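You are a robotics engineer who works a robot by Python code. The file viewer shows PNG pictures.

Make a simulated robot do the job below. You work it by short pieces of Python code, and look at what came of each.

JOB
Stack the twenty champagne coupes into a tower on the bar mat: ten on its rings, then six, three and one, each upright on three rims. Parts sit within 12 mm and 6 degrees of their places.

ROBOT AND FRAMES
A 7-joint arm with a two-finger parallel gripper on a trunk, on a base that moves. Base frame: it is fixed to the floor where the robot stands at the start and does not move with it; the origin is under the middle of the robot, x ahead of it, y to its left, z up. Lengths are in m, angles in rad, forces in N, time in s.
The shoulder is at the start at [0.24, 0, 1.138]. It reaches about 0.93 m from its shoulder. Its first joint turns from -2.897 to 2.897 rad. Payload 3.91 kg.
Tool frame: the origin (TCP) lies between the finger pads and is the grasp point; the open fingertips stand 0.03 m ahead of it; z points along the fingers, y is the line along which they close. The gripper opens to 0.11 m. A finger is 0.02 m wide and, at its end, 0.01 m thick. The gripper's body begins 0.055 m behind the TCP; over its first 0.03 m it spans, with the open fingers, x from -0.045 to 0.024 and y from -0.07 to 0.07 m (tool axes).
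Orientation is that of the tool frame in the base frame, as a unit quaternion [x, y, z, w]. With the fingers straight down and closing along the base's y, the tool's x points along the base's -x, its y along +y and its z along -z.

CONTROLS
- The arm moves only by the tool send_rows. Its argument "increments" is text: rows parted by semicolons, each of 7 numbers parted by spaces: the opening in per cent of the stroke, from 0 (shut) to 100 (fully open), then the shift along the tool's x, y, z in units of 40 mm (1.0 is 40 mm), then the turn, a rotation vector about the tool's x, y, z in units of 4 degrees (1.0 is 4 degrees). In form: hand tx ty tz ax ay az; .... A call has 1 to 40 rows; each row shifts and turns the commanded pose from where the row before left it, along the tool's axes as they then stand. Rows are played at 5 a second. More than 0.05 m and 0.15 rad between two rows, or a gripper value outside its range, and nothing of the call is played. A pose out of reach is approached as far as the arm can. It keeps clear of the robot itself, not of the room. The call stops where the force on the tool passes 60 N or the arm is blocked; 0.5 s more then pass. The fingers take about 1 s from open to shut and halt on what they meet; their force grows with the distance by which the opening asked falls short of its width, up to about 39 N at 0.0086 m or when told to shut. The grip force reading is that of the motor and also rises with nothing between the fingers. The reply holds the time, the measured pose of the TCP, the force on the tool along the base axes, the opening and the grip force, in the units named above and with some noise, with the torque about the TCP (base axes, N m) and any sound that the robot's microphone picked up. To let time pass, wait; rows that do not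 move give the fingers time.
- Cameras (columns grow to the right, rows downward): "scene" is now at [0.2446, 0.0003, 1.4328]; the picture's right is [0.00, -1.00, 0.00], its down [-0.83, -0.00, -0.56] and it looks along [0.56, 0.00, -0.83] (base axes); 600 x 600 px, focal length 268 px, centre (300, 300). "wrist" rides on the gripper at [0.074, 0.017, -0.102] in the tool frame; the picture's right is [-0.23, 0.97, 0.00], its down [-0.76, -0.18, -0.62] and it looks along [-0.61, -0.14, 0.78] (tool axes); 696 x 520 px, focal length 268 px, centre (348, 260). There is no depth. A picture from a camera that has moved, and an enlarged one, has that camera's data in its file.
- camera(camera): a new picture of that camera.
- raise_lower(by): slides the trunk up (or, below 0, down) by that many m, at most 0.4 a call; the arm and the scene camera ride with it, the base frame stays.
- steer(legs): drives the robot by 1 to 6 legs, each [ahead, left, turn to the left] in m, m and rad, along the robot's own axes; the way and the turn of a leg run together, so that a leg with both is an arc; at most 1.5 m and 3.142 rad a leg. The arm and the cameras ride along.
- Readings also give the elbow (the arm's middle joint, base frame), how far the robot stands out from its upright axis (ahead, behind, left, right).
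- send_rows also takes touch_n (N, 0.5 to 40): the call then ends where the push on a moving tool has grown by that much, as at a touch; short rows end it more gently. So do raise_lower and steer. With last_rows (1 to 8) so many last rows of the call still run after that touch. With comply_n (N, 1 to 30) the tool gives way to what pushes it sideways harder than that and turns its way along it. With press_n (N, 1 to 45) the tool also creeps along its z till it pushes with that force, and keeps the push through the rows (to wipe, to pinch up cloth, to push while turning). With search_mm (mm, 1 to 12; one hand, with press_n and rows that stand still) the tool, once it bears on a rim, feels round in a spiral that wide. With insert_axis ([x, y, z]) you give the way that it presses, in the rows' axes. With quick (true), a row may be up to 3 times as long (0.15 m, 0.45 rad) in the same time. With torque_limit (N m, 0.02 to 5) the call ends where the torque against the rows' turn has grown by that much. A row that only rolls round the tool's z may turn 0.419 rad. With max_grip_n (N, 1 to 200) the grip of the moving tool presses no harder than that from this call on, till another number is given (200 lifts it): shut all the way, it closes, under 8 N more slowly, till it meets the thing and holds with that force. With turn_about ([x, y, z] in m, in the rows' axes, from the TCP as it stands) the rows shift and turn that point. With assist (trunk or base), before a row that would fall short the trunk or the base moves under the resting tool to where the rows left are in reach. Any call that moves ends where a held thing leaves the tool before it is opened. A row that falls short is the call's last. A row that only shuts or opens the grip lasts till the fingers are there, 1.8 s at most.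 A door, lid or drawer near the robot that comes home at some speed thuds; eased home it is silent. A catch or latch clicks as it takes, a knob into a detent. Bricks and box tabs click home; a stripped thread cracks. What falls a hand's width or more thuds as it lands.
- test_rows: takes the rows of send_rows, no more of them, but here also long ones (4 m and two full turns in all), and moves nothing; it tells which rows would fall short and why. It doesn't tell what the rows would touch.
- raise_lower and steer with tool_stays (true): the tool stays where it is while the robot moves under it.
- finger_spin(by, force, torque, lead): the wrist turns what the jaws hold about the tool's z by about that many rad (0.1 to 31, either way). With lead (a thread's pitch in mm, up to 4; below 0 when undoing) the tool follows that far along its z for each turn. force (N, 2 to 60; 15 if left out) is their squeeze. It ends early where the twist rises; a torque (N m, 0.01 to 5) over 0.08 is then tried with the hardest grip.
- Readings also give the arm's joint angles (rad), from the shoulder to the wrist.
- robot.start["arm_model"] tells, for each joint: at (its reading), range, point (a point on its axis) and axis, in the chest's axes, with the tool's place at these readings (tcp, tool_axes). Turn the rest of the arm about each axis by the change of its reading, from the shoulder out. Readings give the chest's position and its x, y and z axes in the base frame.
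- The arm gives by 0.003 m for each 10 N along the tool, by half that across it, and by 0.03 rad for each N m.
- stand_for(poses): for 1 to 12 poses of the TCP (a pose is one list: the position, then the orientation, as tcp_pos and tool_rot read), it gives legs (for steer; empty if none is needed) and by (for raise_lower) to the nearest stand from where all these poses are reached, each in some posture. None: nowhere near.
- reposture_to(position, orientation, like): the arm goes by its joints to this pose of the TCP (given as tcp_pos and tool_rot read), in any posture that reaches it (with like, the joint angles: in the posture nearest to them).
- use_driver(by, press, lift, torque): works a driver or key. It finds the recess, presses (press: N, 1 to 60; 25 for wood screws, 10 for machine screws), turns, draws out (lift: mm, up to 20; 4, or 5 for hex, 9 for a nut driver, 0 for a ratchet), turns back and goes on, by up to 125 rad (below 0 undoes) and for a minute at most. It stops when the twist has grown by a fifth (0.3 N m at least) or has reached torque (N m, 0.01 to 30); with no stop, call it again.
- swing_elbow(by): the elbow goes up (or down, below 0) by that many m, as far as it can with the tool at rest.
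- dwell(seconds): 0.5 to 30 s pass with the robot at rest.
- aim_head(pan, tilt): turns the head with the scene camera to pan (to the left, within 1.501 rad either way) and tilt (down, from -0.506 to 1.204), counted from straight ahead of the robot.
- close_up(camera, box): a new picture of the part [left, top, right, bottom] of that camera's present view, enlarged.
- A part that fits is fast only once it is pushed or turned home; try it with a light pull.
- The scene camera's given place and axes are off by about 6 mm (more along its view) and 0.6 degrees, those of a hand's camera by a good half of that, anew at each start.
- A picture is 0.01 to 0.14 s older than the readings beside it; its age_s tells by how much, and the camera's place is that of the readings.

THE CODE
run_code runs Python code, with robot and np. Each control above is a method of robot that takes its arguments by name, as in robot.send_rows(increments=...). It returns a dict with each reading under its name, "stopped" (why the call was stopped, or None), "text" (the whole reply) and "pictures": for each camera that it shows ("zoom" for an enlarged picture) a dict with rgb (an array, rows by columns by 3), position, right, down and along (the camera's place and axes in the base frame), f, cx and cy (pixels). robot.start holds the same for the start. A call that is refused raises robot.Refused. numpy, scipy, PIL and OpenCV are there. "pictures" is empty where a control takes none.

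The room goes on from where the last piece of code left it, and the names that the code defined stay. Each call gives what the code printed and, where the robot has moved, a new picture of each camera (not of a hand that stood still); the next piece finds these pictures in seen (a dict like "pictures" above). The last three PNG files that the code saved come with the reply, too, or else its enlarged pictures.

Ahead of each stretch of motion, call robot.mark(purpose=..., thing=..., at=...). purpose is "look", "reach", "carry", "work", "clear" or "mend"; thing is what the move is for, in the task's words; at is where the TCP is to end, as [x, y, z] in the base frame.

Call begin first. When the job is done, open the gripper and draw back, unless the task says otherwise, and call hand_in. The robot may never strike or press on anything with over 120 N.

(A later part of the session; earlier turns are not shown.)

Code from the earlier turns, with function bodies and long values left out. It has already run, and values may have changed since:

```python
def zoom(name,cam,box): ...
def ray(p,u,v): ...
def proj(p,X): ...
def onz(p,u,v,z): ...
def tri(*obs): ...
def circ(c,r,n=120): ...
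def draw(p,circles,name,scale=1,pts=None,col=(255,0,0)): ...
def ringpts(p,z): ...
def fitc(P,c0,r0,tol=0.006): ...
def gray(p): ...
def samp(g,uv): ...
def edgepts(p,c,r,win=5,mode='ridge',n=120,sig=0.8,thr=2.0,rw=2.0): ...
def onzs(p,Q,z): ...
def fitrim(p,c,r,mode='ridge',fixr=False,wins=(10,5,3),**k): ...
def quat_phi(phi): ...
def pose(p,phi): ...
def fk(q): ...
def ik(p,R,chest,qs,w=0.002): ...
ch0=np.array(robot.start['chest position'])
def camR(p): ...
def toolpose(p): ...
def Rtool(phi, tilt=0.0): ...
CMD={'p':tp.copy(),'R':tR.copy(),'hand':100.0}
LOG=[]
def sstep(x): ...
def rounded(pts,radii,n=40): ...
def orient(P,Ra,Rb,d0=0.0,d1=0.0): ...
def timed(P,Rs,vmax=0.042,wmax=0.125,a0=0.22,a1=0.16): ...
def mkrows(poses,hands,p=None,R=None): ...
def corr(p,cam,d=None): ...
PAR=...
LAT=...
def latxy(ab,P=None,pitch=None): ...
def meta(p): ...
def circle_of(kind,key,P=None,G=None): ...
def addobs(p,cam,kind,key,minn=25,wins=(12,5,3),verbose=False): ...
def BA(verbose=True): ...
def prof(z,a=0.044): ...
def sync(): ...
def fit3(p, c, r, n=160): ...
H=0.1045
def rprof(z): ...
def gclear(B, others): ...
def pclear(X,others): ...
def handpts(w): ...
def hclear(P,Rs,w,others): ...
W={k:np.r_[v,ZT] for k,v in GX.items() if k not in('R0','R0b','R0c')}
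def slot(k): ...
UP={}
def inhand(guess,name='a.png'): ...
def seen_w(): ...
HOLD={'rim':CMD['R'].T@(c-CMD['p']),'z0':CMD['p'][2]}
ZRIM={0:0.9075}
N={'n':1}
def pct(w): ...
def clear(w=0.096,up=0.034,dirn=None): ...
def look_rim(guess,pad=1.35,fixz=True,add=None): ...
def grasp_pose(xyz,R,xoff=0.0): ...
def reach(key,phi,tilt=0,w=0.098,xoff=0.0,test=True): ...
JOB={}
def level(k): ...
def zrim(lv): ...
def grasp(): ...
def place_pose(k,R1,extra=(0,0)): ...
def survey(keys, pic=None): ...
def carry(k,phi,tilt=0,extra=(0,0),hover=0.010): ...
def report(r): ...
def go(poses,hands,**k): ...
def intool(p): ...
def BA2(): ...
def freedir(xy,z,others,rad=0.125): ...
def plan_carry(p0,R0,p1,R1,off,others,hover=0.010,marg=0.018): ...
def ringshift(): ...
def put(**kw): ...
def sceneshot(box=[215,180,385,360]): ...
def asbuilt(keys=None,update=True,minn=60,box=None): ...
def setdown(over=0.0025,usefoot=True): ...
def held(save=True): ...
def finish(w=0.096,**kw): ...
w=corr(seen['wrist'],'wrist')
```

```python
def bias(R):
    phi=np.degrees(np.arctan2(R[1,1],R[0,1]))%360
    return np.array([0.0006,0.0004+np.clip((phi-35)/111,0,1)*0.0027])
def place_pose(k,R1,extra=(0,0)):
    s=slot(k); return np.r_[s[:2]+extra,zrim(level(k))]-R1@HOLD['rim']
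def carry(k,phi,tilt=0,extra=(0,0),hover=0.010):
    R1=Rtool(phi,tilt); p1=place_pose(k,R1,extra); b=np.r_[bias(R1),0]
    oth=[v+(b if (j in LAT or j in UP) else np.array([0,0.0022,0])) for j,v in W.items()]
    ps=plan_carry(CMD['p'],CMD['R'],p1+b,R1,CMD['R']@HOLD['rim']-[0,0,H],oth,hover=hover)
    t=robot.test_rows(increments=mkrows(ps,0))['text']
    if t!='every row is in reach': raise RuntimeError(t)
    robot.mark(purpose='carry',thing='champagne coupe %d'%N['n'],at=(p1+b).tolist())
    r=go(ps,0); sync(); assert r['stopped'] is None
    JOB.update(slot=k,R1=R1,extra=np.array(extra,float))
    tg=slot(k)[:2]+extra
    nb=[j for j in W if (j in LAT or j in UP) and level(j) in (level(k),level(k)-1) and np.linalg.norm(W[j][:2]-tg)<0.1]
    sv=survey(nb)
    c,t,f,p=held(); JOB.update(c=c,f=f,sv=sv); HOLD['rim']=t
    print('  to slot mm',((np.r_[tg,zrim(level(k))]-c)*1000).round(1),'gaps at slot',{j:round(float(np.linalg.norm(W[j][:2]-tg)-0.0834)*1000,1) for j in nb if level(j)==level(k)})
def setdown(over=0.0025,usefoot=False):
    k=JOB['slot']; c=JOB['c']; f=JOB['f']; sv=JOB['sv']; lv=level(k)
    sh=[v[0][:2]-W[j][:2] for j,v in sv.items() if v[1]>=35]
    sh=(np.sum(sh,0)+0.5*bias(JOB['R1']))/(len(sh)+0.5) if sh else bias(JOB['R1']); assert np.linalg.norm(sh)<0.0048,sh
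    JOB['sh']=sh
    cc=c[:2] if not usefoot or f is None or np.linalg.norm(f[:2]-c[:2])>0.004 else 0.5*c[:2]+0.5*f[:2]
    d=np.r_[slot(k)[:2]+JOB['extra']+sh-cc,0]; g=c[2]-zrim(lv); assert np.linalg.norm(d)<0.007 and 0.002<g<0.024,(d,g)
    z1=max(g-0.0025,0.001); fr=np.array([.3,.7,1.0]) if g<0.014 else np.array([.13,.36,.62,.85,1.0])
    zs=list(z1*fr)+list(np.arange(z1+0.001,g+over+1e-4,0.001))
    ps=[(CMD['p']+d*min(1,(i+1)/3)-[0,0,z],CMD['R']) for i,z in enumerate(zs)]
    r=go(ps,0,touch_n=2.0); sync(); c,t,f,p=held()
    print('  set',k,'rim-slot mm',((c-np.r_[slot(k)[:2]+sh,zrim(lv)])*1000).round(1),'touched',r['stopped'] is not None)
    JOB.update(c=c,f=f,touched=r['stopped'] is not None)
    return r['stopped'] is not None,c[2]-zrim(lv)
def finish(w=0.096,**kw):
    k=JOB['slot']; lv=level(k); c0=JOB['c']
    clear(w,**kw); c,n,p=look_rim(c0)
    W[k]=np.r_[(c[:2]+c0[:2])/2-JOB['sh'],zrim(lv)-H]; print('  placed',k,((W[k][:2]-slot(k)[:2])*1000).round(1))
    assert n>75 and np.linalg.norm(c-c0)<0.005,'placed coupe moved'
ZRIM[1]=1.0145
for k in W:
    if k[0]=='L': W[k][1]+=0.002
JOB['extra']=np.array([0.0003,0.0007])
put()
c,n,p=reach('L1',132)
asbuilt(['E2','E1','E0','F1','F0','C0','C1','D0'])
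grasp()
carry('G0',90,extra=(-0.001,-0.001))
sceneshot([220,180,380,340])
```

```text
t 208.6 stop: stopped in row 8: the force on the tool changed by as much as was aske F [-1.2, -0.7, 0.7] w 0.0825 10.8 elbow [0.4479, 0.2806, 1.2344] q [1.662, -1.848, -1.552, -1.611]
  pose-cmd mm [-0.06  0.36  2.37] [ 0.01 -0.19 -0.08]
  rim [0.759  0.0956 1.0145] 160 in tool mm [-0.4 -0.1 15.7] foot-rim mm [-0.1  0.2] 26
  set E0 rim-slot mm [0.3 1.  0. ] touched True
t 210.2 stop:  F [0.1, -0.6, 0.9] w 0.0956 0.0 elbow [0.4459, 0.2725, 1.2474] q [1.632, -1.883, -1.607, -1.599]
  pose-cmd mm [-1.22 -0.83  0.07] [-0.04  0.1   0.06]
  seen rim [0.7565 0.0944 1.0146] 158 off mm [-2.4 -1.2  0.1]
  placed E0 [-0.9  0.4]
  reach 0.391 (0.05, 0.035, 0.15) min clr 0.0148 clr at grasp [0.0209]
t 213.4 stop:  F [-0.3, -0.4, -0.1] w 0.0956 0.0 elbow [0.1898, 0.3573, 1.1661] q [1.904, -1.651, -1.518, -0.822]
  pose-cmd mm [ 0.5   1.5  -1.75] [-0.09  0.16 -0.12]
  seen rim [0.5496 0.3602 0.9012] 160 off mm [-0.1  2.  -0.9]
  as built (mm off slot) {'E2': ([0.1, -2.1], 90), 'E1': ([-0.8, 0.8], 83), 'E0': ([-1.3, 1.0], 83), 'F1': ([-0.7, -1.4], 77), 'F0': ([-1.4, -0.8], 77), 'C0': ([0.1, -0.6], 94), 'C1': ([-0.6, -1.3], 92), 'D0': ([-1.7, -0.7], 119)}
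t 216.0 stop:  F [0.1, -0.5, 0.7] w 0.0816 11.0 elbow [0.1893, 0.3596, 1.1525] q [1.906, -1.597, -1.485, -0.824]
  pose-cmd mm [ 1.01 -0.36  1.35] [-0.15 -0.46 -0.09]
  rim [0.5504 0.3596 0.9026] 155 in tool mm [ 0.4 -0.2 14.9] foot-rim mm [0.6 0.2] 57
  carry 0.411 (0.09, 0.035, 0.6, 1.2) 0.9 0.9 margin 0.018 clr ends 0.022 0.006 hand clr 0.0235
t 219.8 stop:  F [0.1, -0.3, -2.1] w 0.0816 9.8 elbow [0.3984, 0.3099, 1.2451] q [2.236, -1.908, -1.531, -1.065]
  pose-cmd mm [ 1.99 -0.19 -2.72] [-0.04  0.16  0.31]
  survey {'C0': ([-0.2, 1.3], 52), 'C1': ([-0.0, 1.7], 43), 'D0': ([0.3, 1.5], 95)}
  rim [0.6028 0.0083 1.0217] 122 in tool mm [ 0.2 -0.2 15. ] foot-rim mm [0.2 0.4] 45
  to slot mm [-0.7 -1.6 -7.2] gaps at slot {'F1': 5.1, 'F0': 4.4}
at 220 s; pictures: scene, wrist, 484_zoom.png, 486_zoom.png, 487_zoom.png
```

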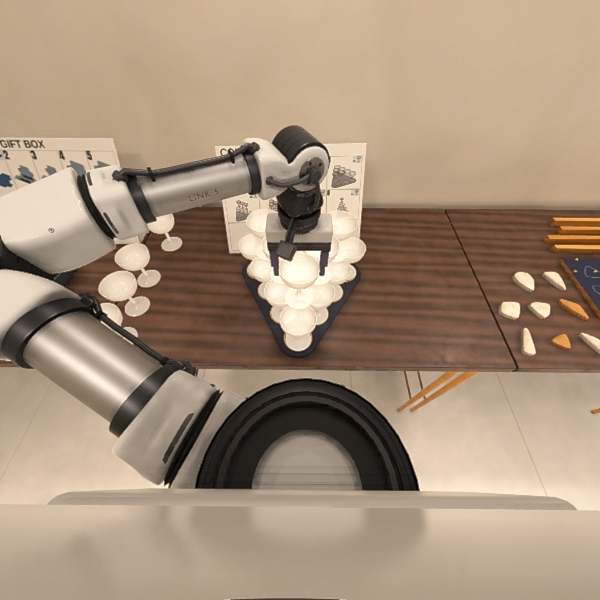

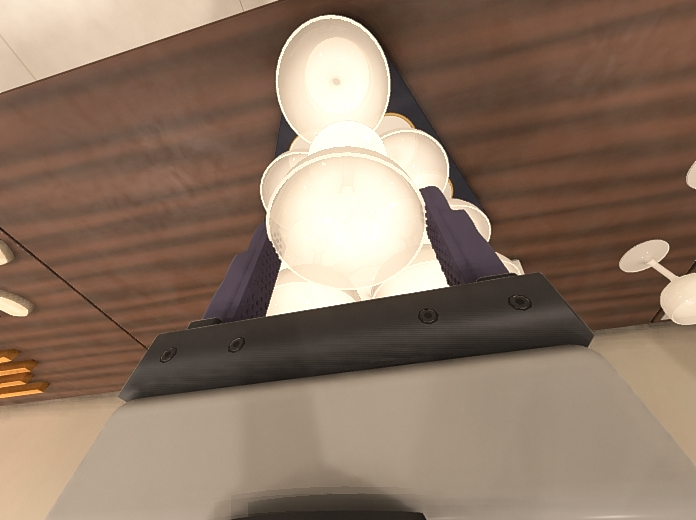

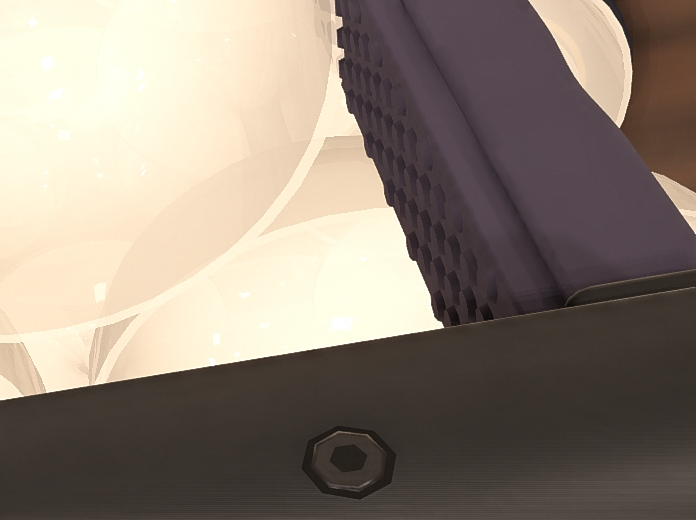

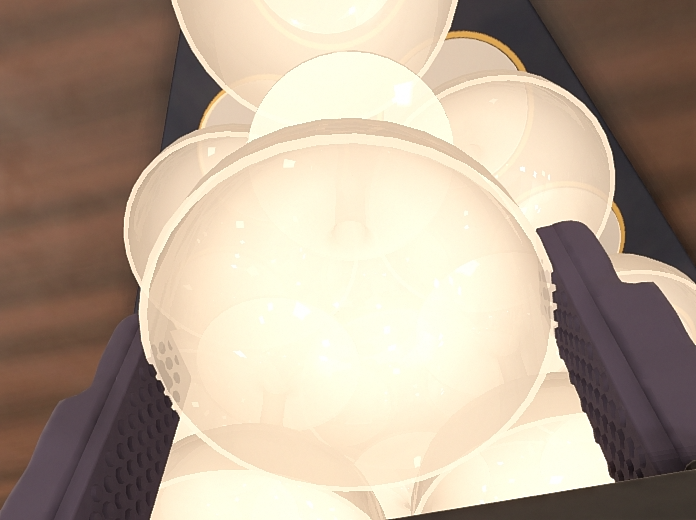

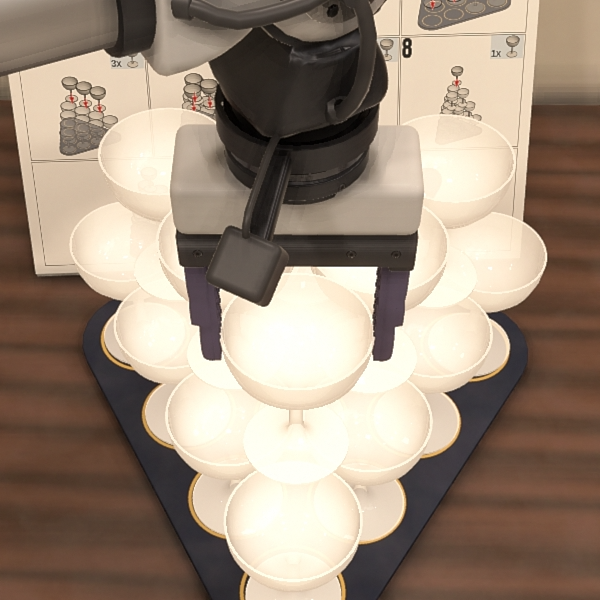

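```python
put()
c,n,p=reach('L0',92)
asbuilt()
ZRIM[2]=1.1198
grasp()
carry('H1',90,extra=(-0.0003,-0.0012),hover=0.012)
sceneshot([220,140,380,300])
```

```text
t 222.0 stop: stopped in row 8: the force on the tool changed by as much as was aske F [0.2, -0.2, 0.5] w 0.0816 9.8 elbow [0.4007, 0.3049, 1.2391] q [2.246, -1.888, -1.52, -1.073]
  pose-cmd mm [-1.2  -0.16  2.32] [ 0.06 -0.11  0.01]
  rim [0.6009 0.0082 1.0145] 140 in tool mm [ 0.4 -0.2 14.8] foot-rim mm [0.8 0.4] 50
  set G0 rim-slot mm [-2.4 -1.1 -0. ] touched True
t 223.8 stop:  F [0.4, -0.7, -0.2] w 0.0965 0.1 elbow [0.3991, 0.3044, 1.254] q [2.211, -1.96, -1.576, -1.059]
  pose-cmd mm [ 1.74 -0.89  1.41] [ 0.02  0.06 -0.17]
  seen rim [0.6014 0.0079 1.0158] 128 off mm [ 0.6 -0.3  1.3]
  placed G0 [-2.1 -1.3]
  reach 0.503 (0.05, 0.02, 0.15) min clr 0.0148 clr at grasp [1.]
t 227.6 stop:  F [0.3, -0.8, -0.1] w 0.0965 0.1 elbow [0.2011, 0.361, 1.1398] q [1.58, -1.569, -1.609, 0.157]
  pose-cmd mm [-0.74  2.11 -0.84] [ 0.15  0.23 -0.01]
  seen rim [0.5512 0.4646 0.9021] 158 off mm [ 1.6  1.7 -0. ]
  as built (mm off slot) {'D0': ([-1.7, -0.7], 88), 'A3': ([0.8, -1.4], 61), 'E2': ([0.2, -2.1], 92), 'E1': ([-0.7, 0.9], 80), 'F1': ([-0.5, -1.4], 80), 'F0': ([-1.2, -0.7], 77), 'E0': ([-1.1, 1.0], 76), 'G0': ([-2.5, -0.8], 73)}
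t 230.3 stop:  F [0.3, 0.4, -0.9] w 0.0837 11.3 elbow [0.2004, 0.3604, 1.1225] q [1.58, -1.527, -1.578, 0.155]
  pose-cmd mm [-0.81 -1.81  0.34] [ 0.11 -0.19  0.02]
  rim [0.5501 0.4629 0.9016] 159 in tool mm [ 0.4 -0.2 15.8] foot-rim mm [ 0.3 -0.1] 55
  carry 0.678 (0.09, 0.09, 0.25, 0) 0.9 0.9 margin 0.018 clr ends 0.016 0.014 hand clr 1.0
t 235.5 stop:  F [0.1, -0.2, -0.2] w 0.0837 11.1 elbow [0.4918, 0.2187, 1.2788] q [1.665, -1.983, -1.735, -0.918]
  pose-cmd mm [0.16 1.23 2.16] [-0.06  0.02  0.24]
  survey {'E2': ([0.6, 0.7], 44), 'E1': ([0.9, 2.0], 38), 'F1': ([0.1, 1.2], 37)}
  rim [ 0.7293 -0.0384  1.134 ] 156 in tool mm [ 0.3 -0.2 15.8] foot-rim mm [ 0.4 -0.5] 45
  to slot mm [ -0.8  -2.9 -14.2] gaps at slot {}
at 236 s; pictures: scene, wrist, 514_zoom.png, 516_zoom.png, 517_zoom.png
```

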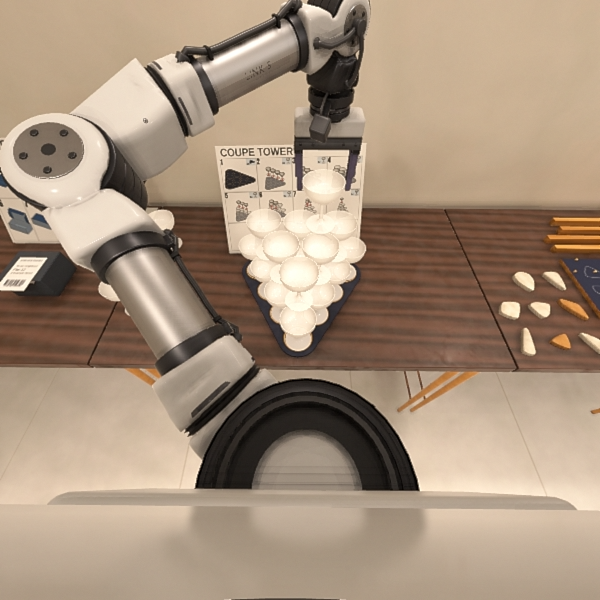

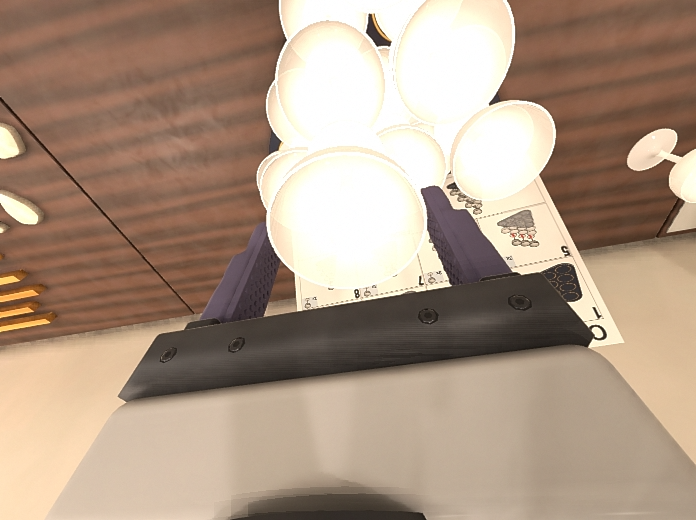

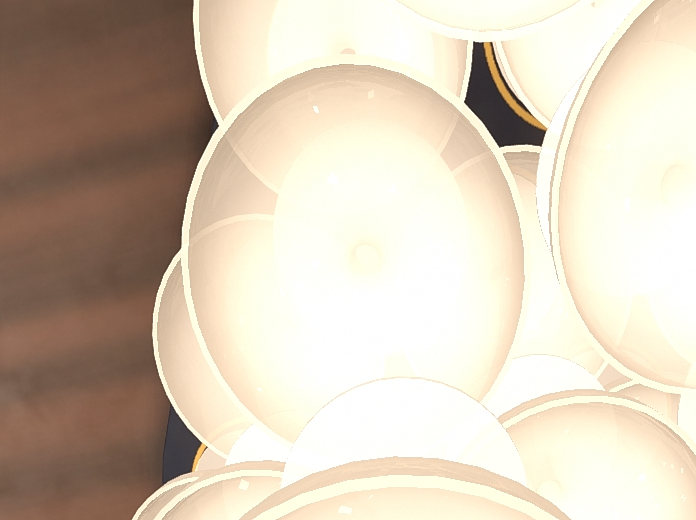

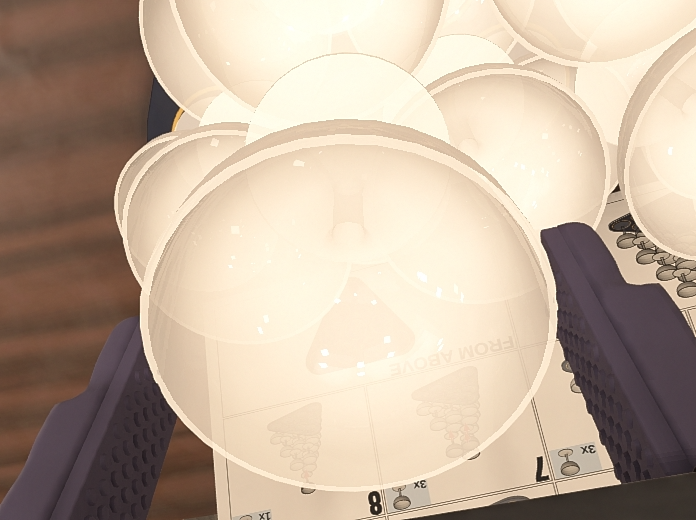

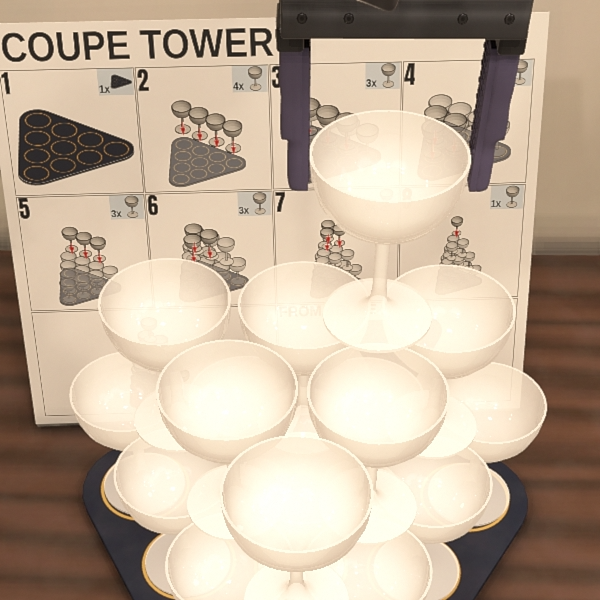

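```python
put()
c,n,p=reach('L3',125)
asbuilt([k for k in W if k in UP])
grasp()
carry('H0',140,extra=(-0.0005,0.0003),hover=0.011)
sceneshot([220,140,380,300])
```

```text
t 237.7 stop: stopped in row 9: the force on the tool changed by as much as was aske F [-0.4, -0.2, -0.4] w 0.0837 11.2 elbow [0.4885, 0.2219, 1.2741] q [1.686, -1.963, -1.717, -0.929]
  pose-cmd mm [-0.18 -0.99  3.13] [-0.04 -0.04 -0.09]
  rim [ 0.7288 -0.0408  1.1206] 155 in tool mm [ 0.4 -0.2 15.7] foot-rim mm [ 0.8 -0.5] 24
  set H1 rim-slot mm [-0.5 -2.2  0.8] touched True
t 239.6 stop:  F [0.1, -0.3, 0.3] w 0.0967 0.0 elbow [0.4888, 0.2185, 1.2874] q [1.63, -1.995, -1.777, -0.913]
  pose-cmd mm [ 1.14  0.11 -1.94] [ 0.14 -0.    0.13]
  seen rim [ 0.7294 -0.041   1.1191] 141 off mm [ 0.7 -0.2 -1.4]
  placed H1 [-0.2 -2.3]
  reach 0.62 (0.05, 0.1, 0.15) min clr 0.0148 clr at grasp [0.0302]
t 244.1 stop:  F [-0.8, -0.1, 0.2] w 0.0967 0.0 elbow [0.3067, 0.3578, 1.1451] q [1.279, -1.593, -1.587, -0.401]
  pose-cmd mm [ 1.44 -0.72 -0.45] [-0.19 -0.04 -0.32]
  seen rim [0.65   0.4635 0.9021] 160 off mm [ 0.7  0.4 -0. ]
  as built (mm off slot) {'E2': ([0.2, -2.2], 68), 'E1': ([-0.6, 0.9], 65), 'F0': ([-1.2, -0.8], 81), 'E0': ([-1.2, 0.9], 85), 'G0': ([-2.5, -0.8], 72), 'H1': ([-1.2, -1.6], 88)}
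t 246.4 stop:  F [-0.1, 0.0, 1.0] w 0.0833 10.9 elbow [0.3067, 0.3574, 1.1321] q [1.279, -1.557, -1.555, -0.403]
  pose-cmd mm [-0.04  0.94  1.39] [ 0.06 -0.01 -0.15]
  rim [0.65   0.4645 0.9026] 160 in tool mm [ 0.  -0.1 15.9] foot-rim mm [0.5 0.5] 58
  carry 0.516 (0.035, 0.06, 0.25, 1.2) 0.9 0.9 margin 0.018 clr ends 0.016 0.009000000000000001 hand clr 0.0235
t 250.7 stop:  F [0.2, -0.3, -1.5] w 0.0832 11.5 elbow [0.4491, 0.2628, 1.2725] q [1.651, -1.96, -1.745, -1.604]
  pose-cmd mm [ 2.5  -0.18 -2.12] [0.25 0.06 0.27]
  survey {'E1': ([0.8, 2.4], 45), 'F0': ([1.0, 2.3], 63), 'H1': ([1.0, 2.9], 89)}
  rim [0.7341 0.0531 1.1289] 160 in tool mm [-0.  -0.1 15.7] foot-rim mm [0.8 0.9] 36
  to slot mm [-3.2 -4.9 -9.1] gaps at slot {'H1': 6.5}
at 251 s; pictures: scene, wrist, 545_zoom.png, 547_zoom.png, 548_zoom.png
```

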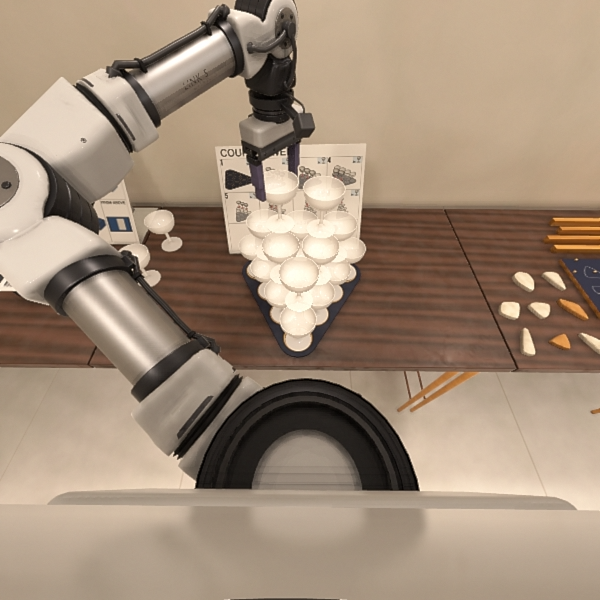

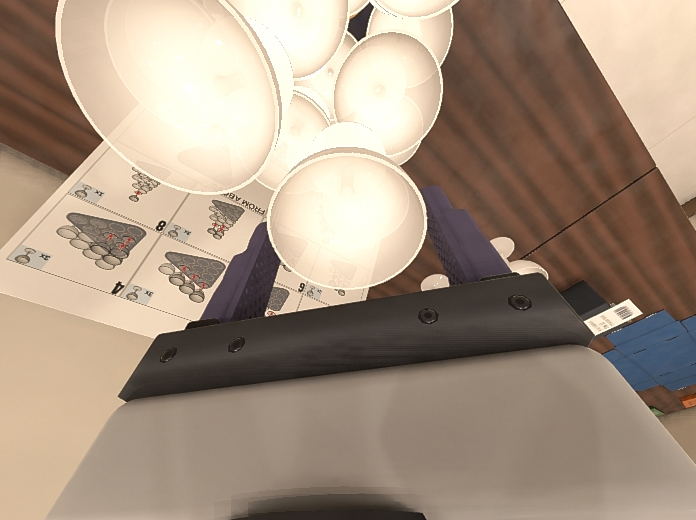

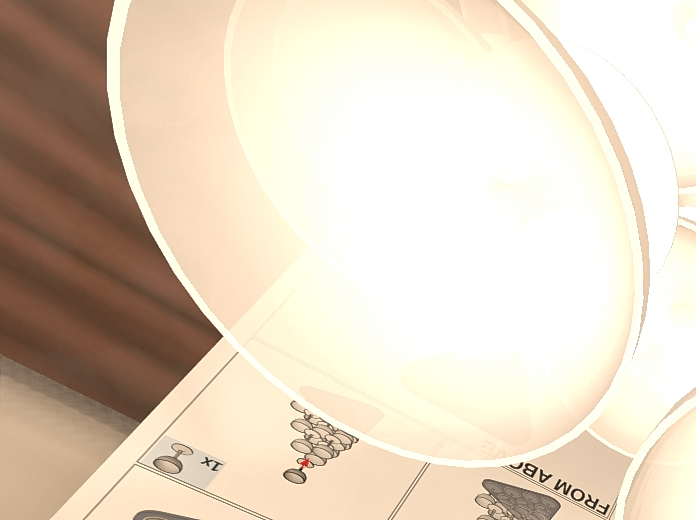

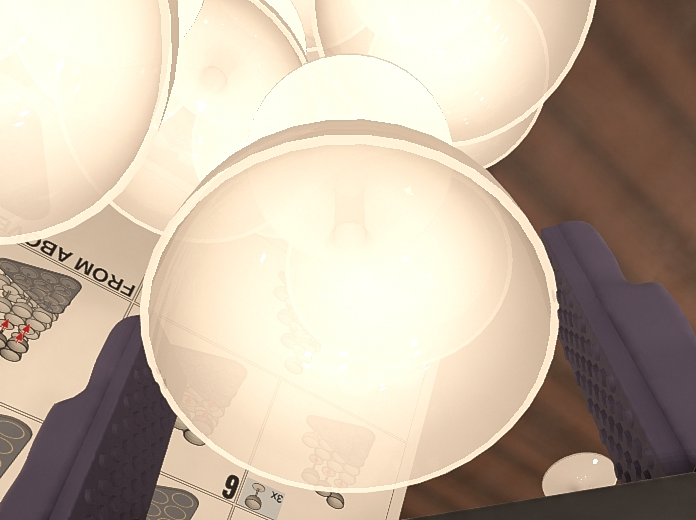

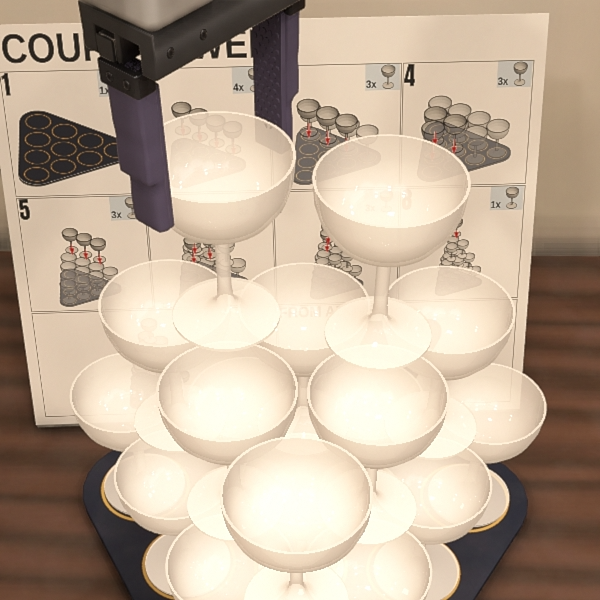

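```python
JOB['extra']=np.array([-0.0005,0.0])
put()
c,n,p=reach('L6',105)
asbuilt([k for k in W if k in UP])
grasp()
carry('I0',88,extra=(-0.0015,-0.0008),hover=0.011)
sceneshot([220,140,380,300])
```

```text
t 253.1 stop: stopped in row 8: the force on the tool changed by as much as was aske F [-0.5, 0.3, 0.2] w 0.0832 11.0 elbow [0.4499, 0.2622, 1.272] q [1.677, -1.95, -1.731, -1.62]
  pose-cmd mm [-0.2   0.48  2.74] [-0.02  0.02  0.03]
  rim [0.7316 0.051  1.12  ] 160 in tool mm [-0.1 -0.1 15.7] foot-rim mm [0.6 1. ] 31
  set H0 rim-slot mm [-0.7  0.5  0.2] touched True
t 255.0 stop:  F [0.3, 0.7, -0.4] w 0.096 0.1 elbow [0.4497, 0.2556, 1.2847] q [1.62, -1.981, -1.791, -1.604]
  pose-cmd mm [ 0.48 -0.2  -0.54] [-0.08 -0.02 -0.05]
  seen rim [0.732  0.0508 1.1197] 152 off mm [ 0.4 -0.2 -0.3]
  placed H0 [-0.5  0.4]
  reach 0.513 (0.05, 0.06, 0.15) min clr 0.0148 clr at grasp [1.]
t 258.8 stop:  F [0.0, 0.1, -0.6] w 0.096 0.0 elbow [0.4186, 0.313, 1.143] q [0.817, -1.539, -1.6, 0.063]
  pose-cmd mm [-0.92 -0.02 -1.19] [-0.27  0.21  0.25]
  seen rim [0.7501 0.4641 0.9023] 160 off mm [0.8 0.8 0.2]
  as built (mm off slot) {'E2': ([0.4, -2.3], 71), 'E0': ([-1.1, 0.9], 70), 'G0': ([-2.5, -0.8], 74), 'H1': ([-1.0, -1.6], 91), 'H0': ([-1.2, 0.7], 92)}
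t 261.3 stop:  F [-0.3, -0.1, -0.4] w 0.0809 10.5 elbow [0.4187, 0.3149, 1.127] q [0.824, -1.508, -1.56, 0.068]
  pose-cmd mm [-0.57 -0.21  0.84] [ 0.27 -0.33 -0.3 ]
  rim [0.7497 0.464  0.9023] 150 in tool mm [-0.  -0.2 15.9] foot-rim mm [0.4 0. ] 55
  carry 0.604 (0.035, 0.09, 0, 0.6) 0.9 0.9 margin 0.018 clr ends 0.035 0.007 hand clr 0.0277
t 266.1 stop:  F [-0.5, 0.4, -1.2] w 0.0808 10.0 elbow [0.4211, 0.2778, 1.2892] q [1.946, -2.056, -1.702, -0.911]
  pose-cmd mm [ 1.73  1.37 -0.18] [-0.13 -0.05 -0.16]
  survey {'F1': ([0.8, 2.4], 48), 'F0': ([0.9, 2.9], 38), 'G0': ([0.9, 2.6], 55)}
  rim [0.6529 0.0084 1.1306] 122 in tool mm [-0.2 -0.2 15.9] foot-rim mm [ 0.3 -0.6] 43
  to slot mm [ -0.5  -3.  -10.8] gaps at slot {'H1': 5.4, 'H0': 5.6}
at 266 s; pictures: scene, wrist, 577_zoom.png, 579_zoom.png, 580_zoom.png
```

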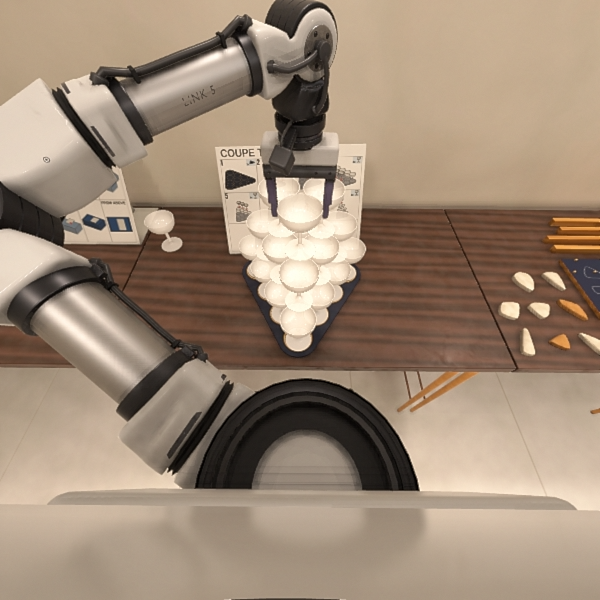

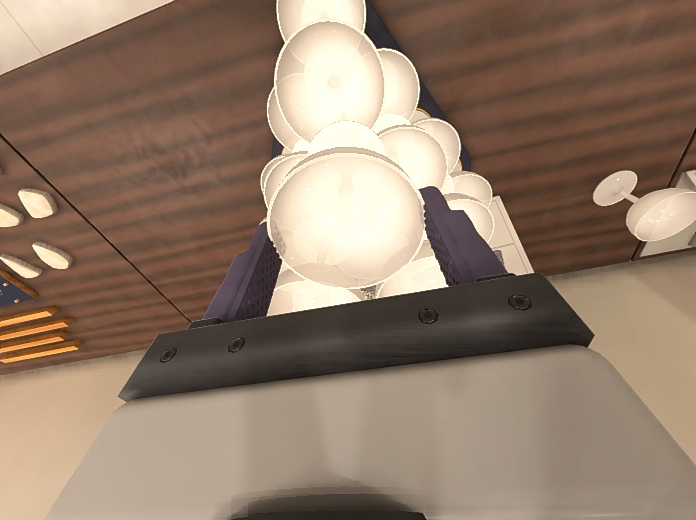

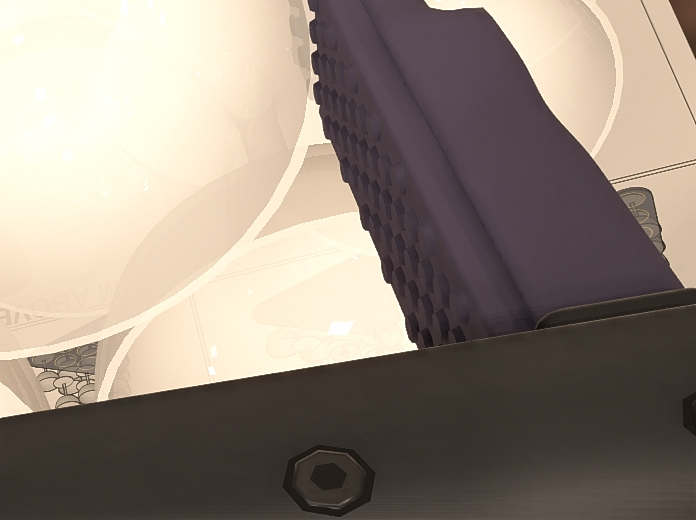

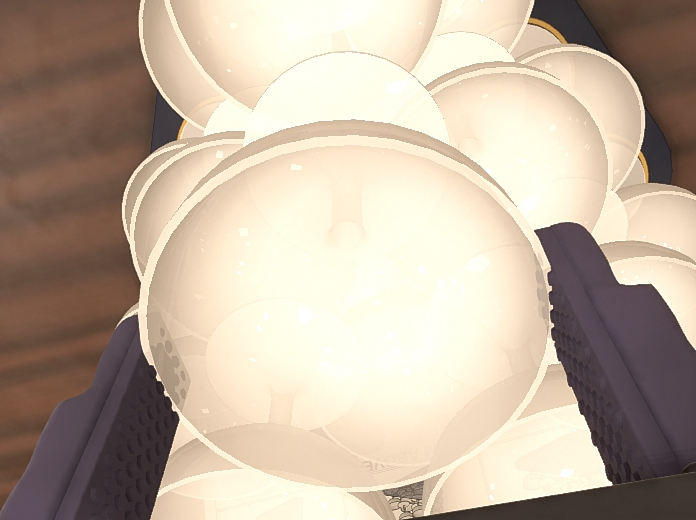

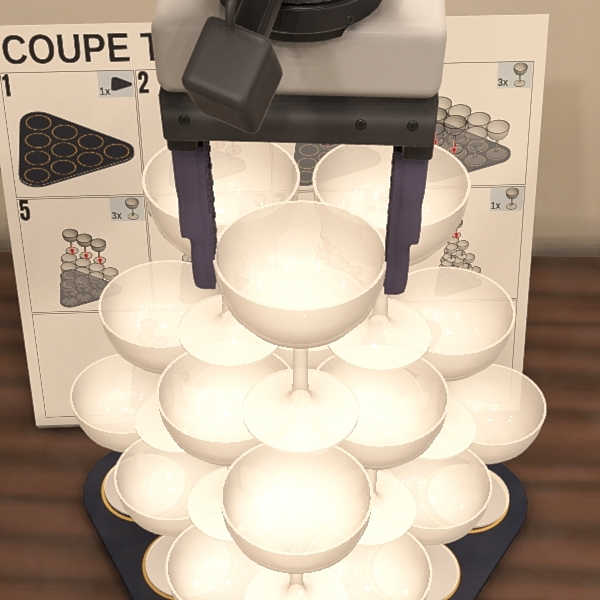

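```python
put()
asbuilt([k for k in W if k in UP])
ZRIM[3]=1.2251
for tilt in (25,28,32):
  for phiT in (75,95):
    Ra=Rtool(123,tilt); Rb=Rtool(phiT,tilt); g=grasp_pose(np.r_[W['L9'][:2],PAR['zr']],Ra); t_=grasp_pose(np.r_[slot('T')[:2],ZRIM[3]],Rb)
    seq=[(g+[0,0,0.06],Ra),(g,Ra),(g+[0,0,0.05],Ra),((g+t_)/2+[0,0,0.08],Rtool((123+phiT)/2,tilt)),(t_+[0,0.08,0.04],Rb),(t_+[0,0,0.035],Rb),(t_,Rb),(t_+[0,0,0.04],Rb),(t_+[-0.1,0.1,0.06],Rb)]
    print(tilt,phiT,robot.test_rows(increments=mkrows(seq,80))['text'])
    q=np.array(LOG[-1]['r']['joint angles'])
    for p_,R_ in (seq[1],seq[5]):
        q,e=ik(p_,R_,np.array(LOG[-1]['r']['chest position']),q); print('   ',q.round(2),round(e,4),(fk(q)[2][3]+ch0).round(2))
```

```text
t 268.4 stop: stopped in row 8: the force on the tool changed by as much as was aske F [0.7, 1.2, 0.5] w 0.0808 9.9 elbow [0.4204, 0.28, 1.2815] q [1.963, -2.037, -1.688, -0.918]
  pose-cmd mm [-0.72 -1.09  2.57] [-0.11 -0.18  0.1 ]
  rim [0.6525 0.0068 1.12  ] 139 in tool mm [-0.1 -0.3 15.8] foot-rim mm [ 0.7 -0.7] 42
  set I0 rim-slot mm [-2.3 -2.   0.2] touched True
t 270.1 stop:  F [0.5, 0.2, 0.6] w 0.0954 0.0 elbow [0.419, 0.2715, 1.2945] q [1.908, -2.08, -1.745, -0.904]
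  pose-cmd mm [-0.19  0.65 -0.34] [ 0.06 -0.15 -0.13]
  seen rim [0.6518 0.007  1.1205] 128 off mm [-0.6  0.2  0.4]
  placed I0 [-2.6 -1.9]
  as built (mm off slot) {'E2': ([0.2, -2.2], 82), 'E0': ([-1.2, 1.0], 66), 'H1': ([-1.1, -1.7], 81), 'H0': ([-1.4, 0.6], 80), 'I0': ([-2.7, -1.4], 88)}
25 75 every row is in reach
    [-0.96  1.56  1.7   0.75 -1.49 -1.07 -0.41] 0.0001 [0.47 0.28 1.13]
    [-1.17  2.04  1.01  1.84 -1.94 -1.56 -0.61] 0.0 [0.39 0.28 1.32]
25 95 every row is in reach
    [-0.96  1.56  1.7   0.75 -1.49 -1.07 -0.41] 0.0001 [0.47 0.28 1.13]
    [-1.16  2.14  1.06  1.85 -1.91 -1.58 -0.97] 0.0 [0.38 0.26 1.35]
28 75 every row is in reach
    [-1.01  1.56  1.71  0.84 -1.44 -1.02 -0.48] 0.0 [0.46 0.29 1.13]
    [-1.19  2.02  1.    1.88 -1.91 -1.52 -0.63] 0.0 [0.38 0.28 1.31]
28 95 every row is in reach
    [-1.01  1.56  1.71  0.84 -1.44 -1.02 -0.48] 0.0 [0.46 0.29 1.13]
    [-1.18  2.14  1.05  1.89 -1.87 -1.54 -0.99] 0.0 [0.38 0.26 1.35]
32 75 every row is in reach
    [-1.06  1.56  1.72  0.95 -1.36 -0.95 -0.57] 0.0 [0.45 0.3  1.13]
    [-1.23  2.    0.98  1.93 -1.87 -1.46 -0.65] 0.0 [0.37 0.29 1.31]
32 95 every row is in reach
    [-1.06  1.56  1.72  0.95 -1.36 -0.95 -0.57] 0.0 [0.45 0.3  1.13]
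    [-1.21  2.13  1.03  1.94 -1.82 -1.5  -1.02] 0.0 [0.37 0.27 1.34]
at 270 s; pictures: scene, wrist, 585_zoom.png, 589_zoom.png, 591_zoom.png
```

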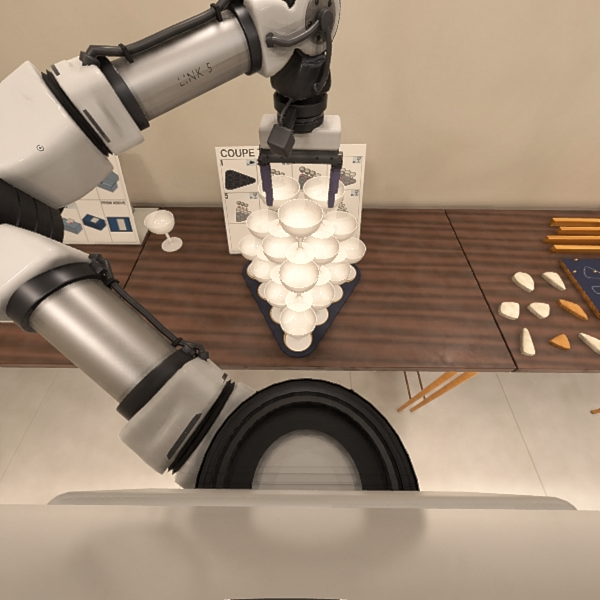

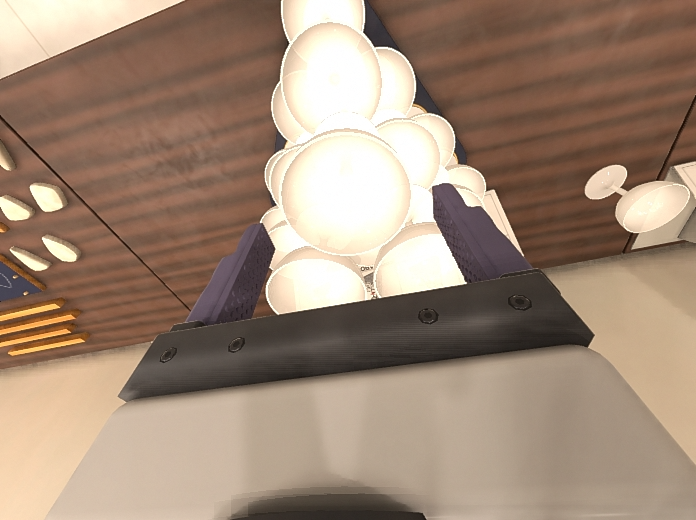

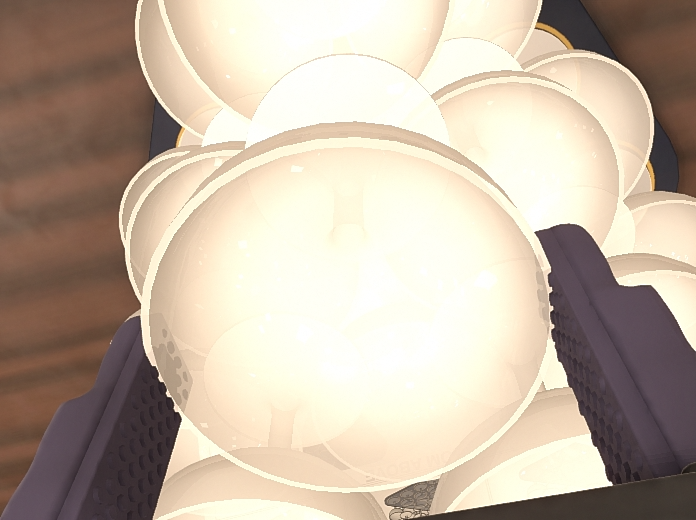

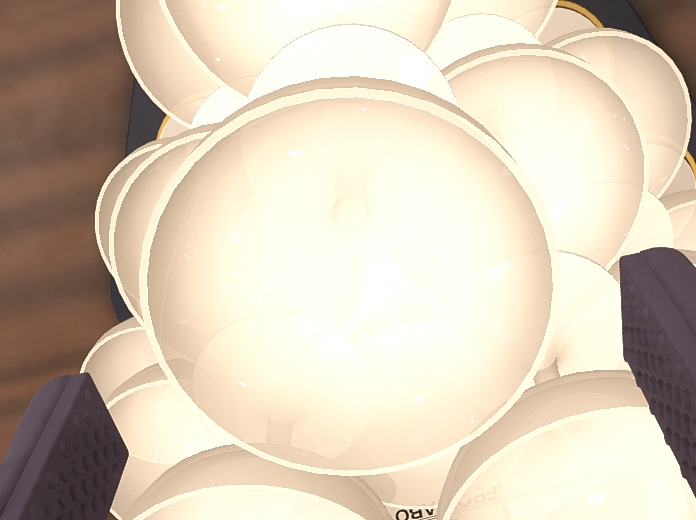

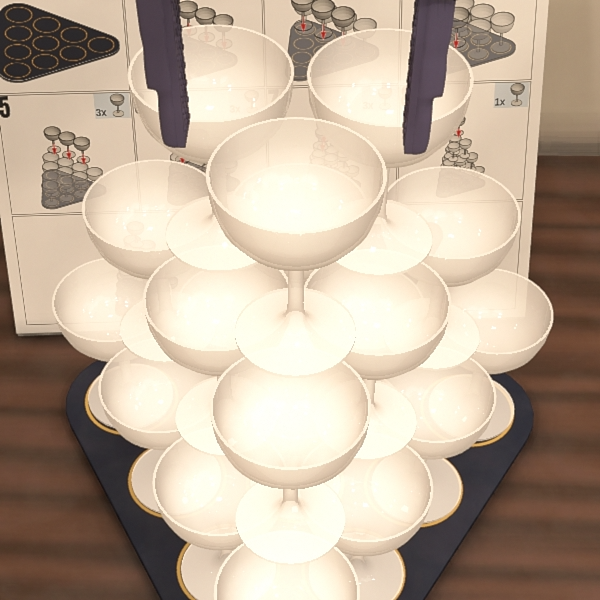

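```python
_hp0=handpts
def handpts(w):
    P=list(_hp0(w))
    for z in (-.10,-.15,-.2,-.25):
        for a in np.linspace(0,2*np.pi,8,endpoint=False): P.append([.06*np.cos(a),.06*np.sin(a),z])
    return np.array(P)
c,n,p=reach('L9',123,tilt=27)
draw(corr(p,'wrist'),[(c,PAR['rr'])],'a.png',1.0)
asbuilt([k for k in W if k in UP])
```

```text
reach 0.624 (0.05, 0.15, 0.15) min clr 0.017 clr at grasp [1.]
t 274.6 stop:  F [1.0, -0.8, -0.5] w 0.0954 0.0 elbow [0.4619, 0.2873, 1.1377] q [0.838, -1.36, -1.133, -0.459]
  pose-cmd mm [-3.28  0.89 -1.85] [0.31 0.53 0.22]
  seen rim [0.8983 0.4374 0.9026] 150 off mm [1.9 2.  0.5]
  as built (mm off slot) {'E2': ([0.2, -2.3], 80), 'H1': ([-1.2, -1.7], 88), 'H0': ([-1.4, 0.6], 89), 'I0': ([-2.7, -1.4], 90)}
at 275 s; pictures: scene, wrist, a.png
```

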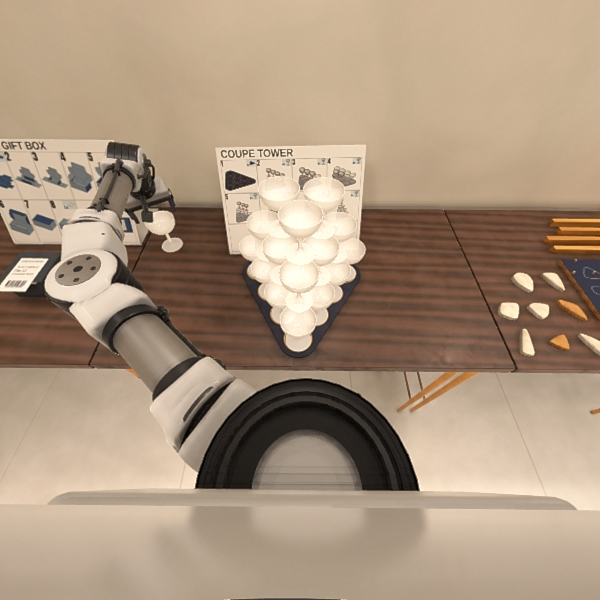

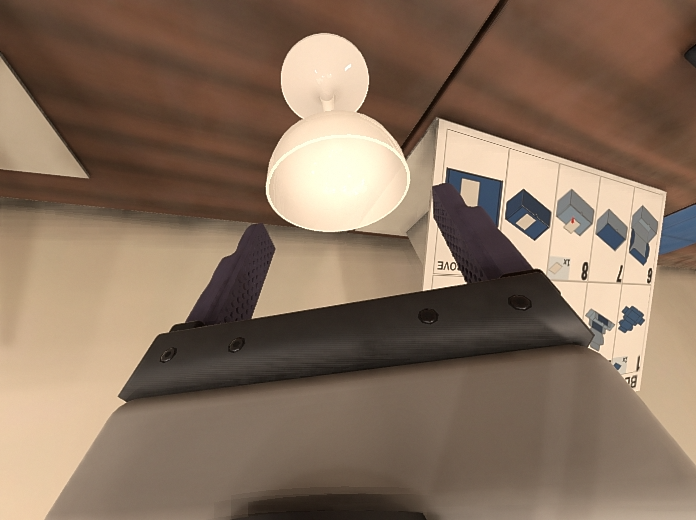

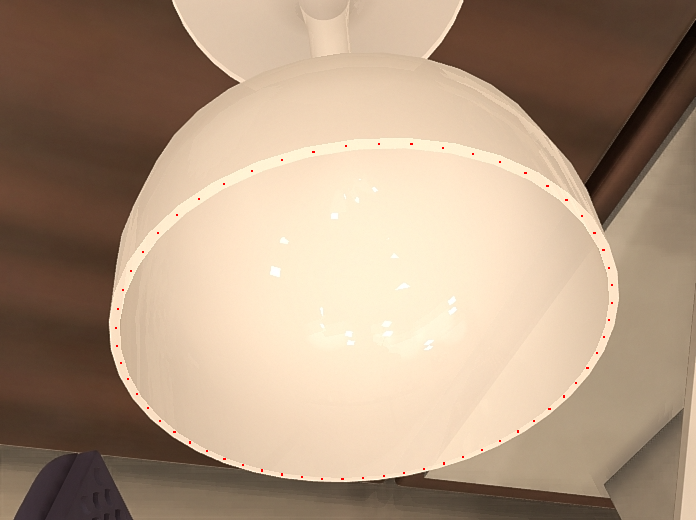

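```python
grasp()
plan_carry.__defaults__=(0.010,0.024)
carry('T',80,tilt=27,extra=(-0.001,-0.0008),hover=0.012)
sceneshot([220,90,380,250])
```

```text
t 277.4 stop:  F [-0.1, -0.4, 0.2] w 0.0812 10.3 elbow [0.4695, 0.2775, 1.1165] q [0.782, -1.342, -1.089, -0.428]
  pose-cmd mm [0.77 0.43 2.2 ] [-0.22 -0.07 -0.22]
  rim [0.8987 0.4375 0.9037] 133 in tool mm [ 0.9 -0.2 15.8] foot-rim mm [ 0.1 -0.1] 112
  carry 0.697 (0.17, 0.09, 0, 0) 0.9 0.9 margin 0.024 clr ends 0.035 0.013000000000000001 hand clr 1.0
t 282.6 stop:  F [0.6, 0.1, -1.0] w 0.0812 9.9 elbow [0.4132, 0.2842, 1.2831] q [1.92, -1.796, -1.616, -0.775]
  pose-cmd mm [ 0.55  0.12 -1.91] [-0.24  0.01  0.19]
  survey {'H1': ([2.2, 1.8], 47), 'H0': ([2.2, 2.5], 90)}
  rim [0.7047 0.0055 1.2355] 131 in tool mm [ 0.9 -0.1 15.5] foot-rim mm [ 1.2 -0.7] 41
  to slot mm [ -1.   -1.6 -10.4] gaps at slot {}
at 283 s; pictures: scene, wrist, 617_zoom.png, 619_zoom.png, 620_zoom.png
```

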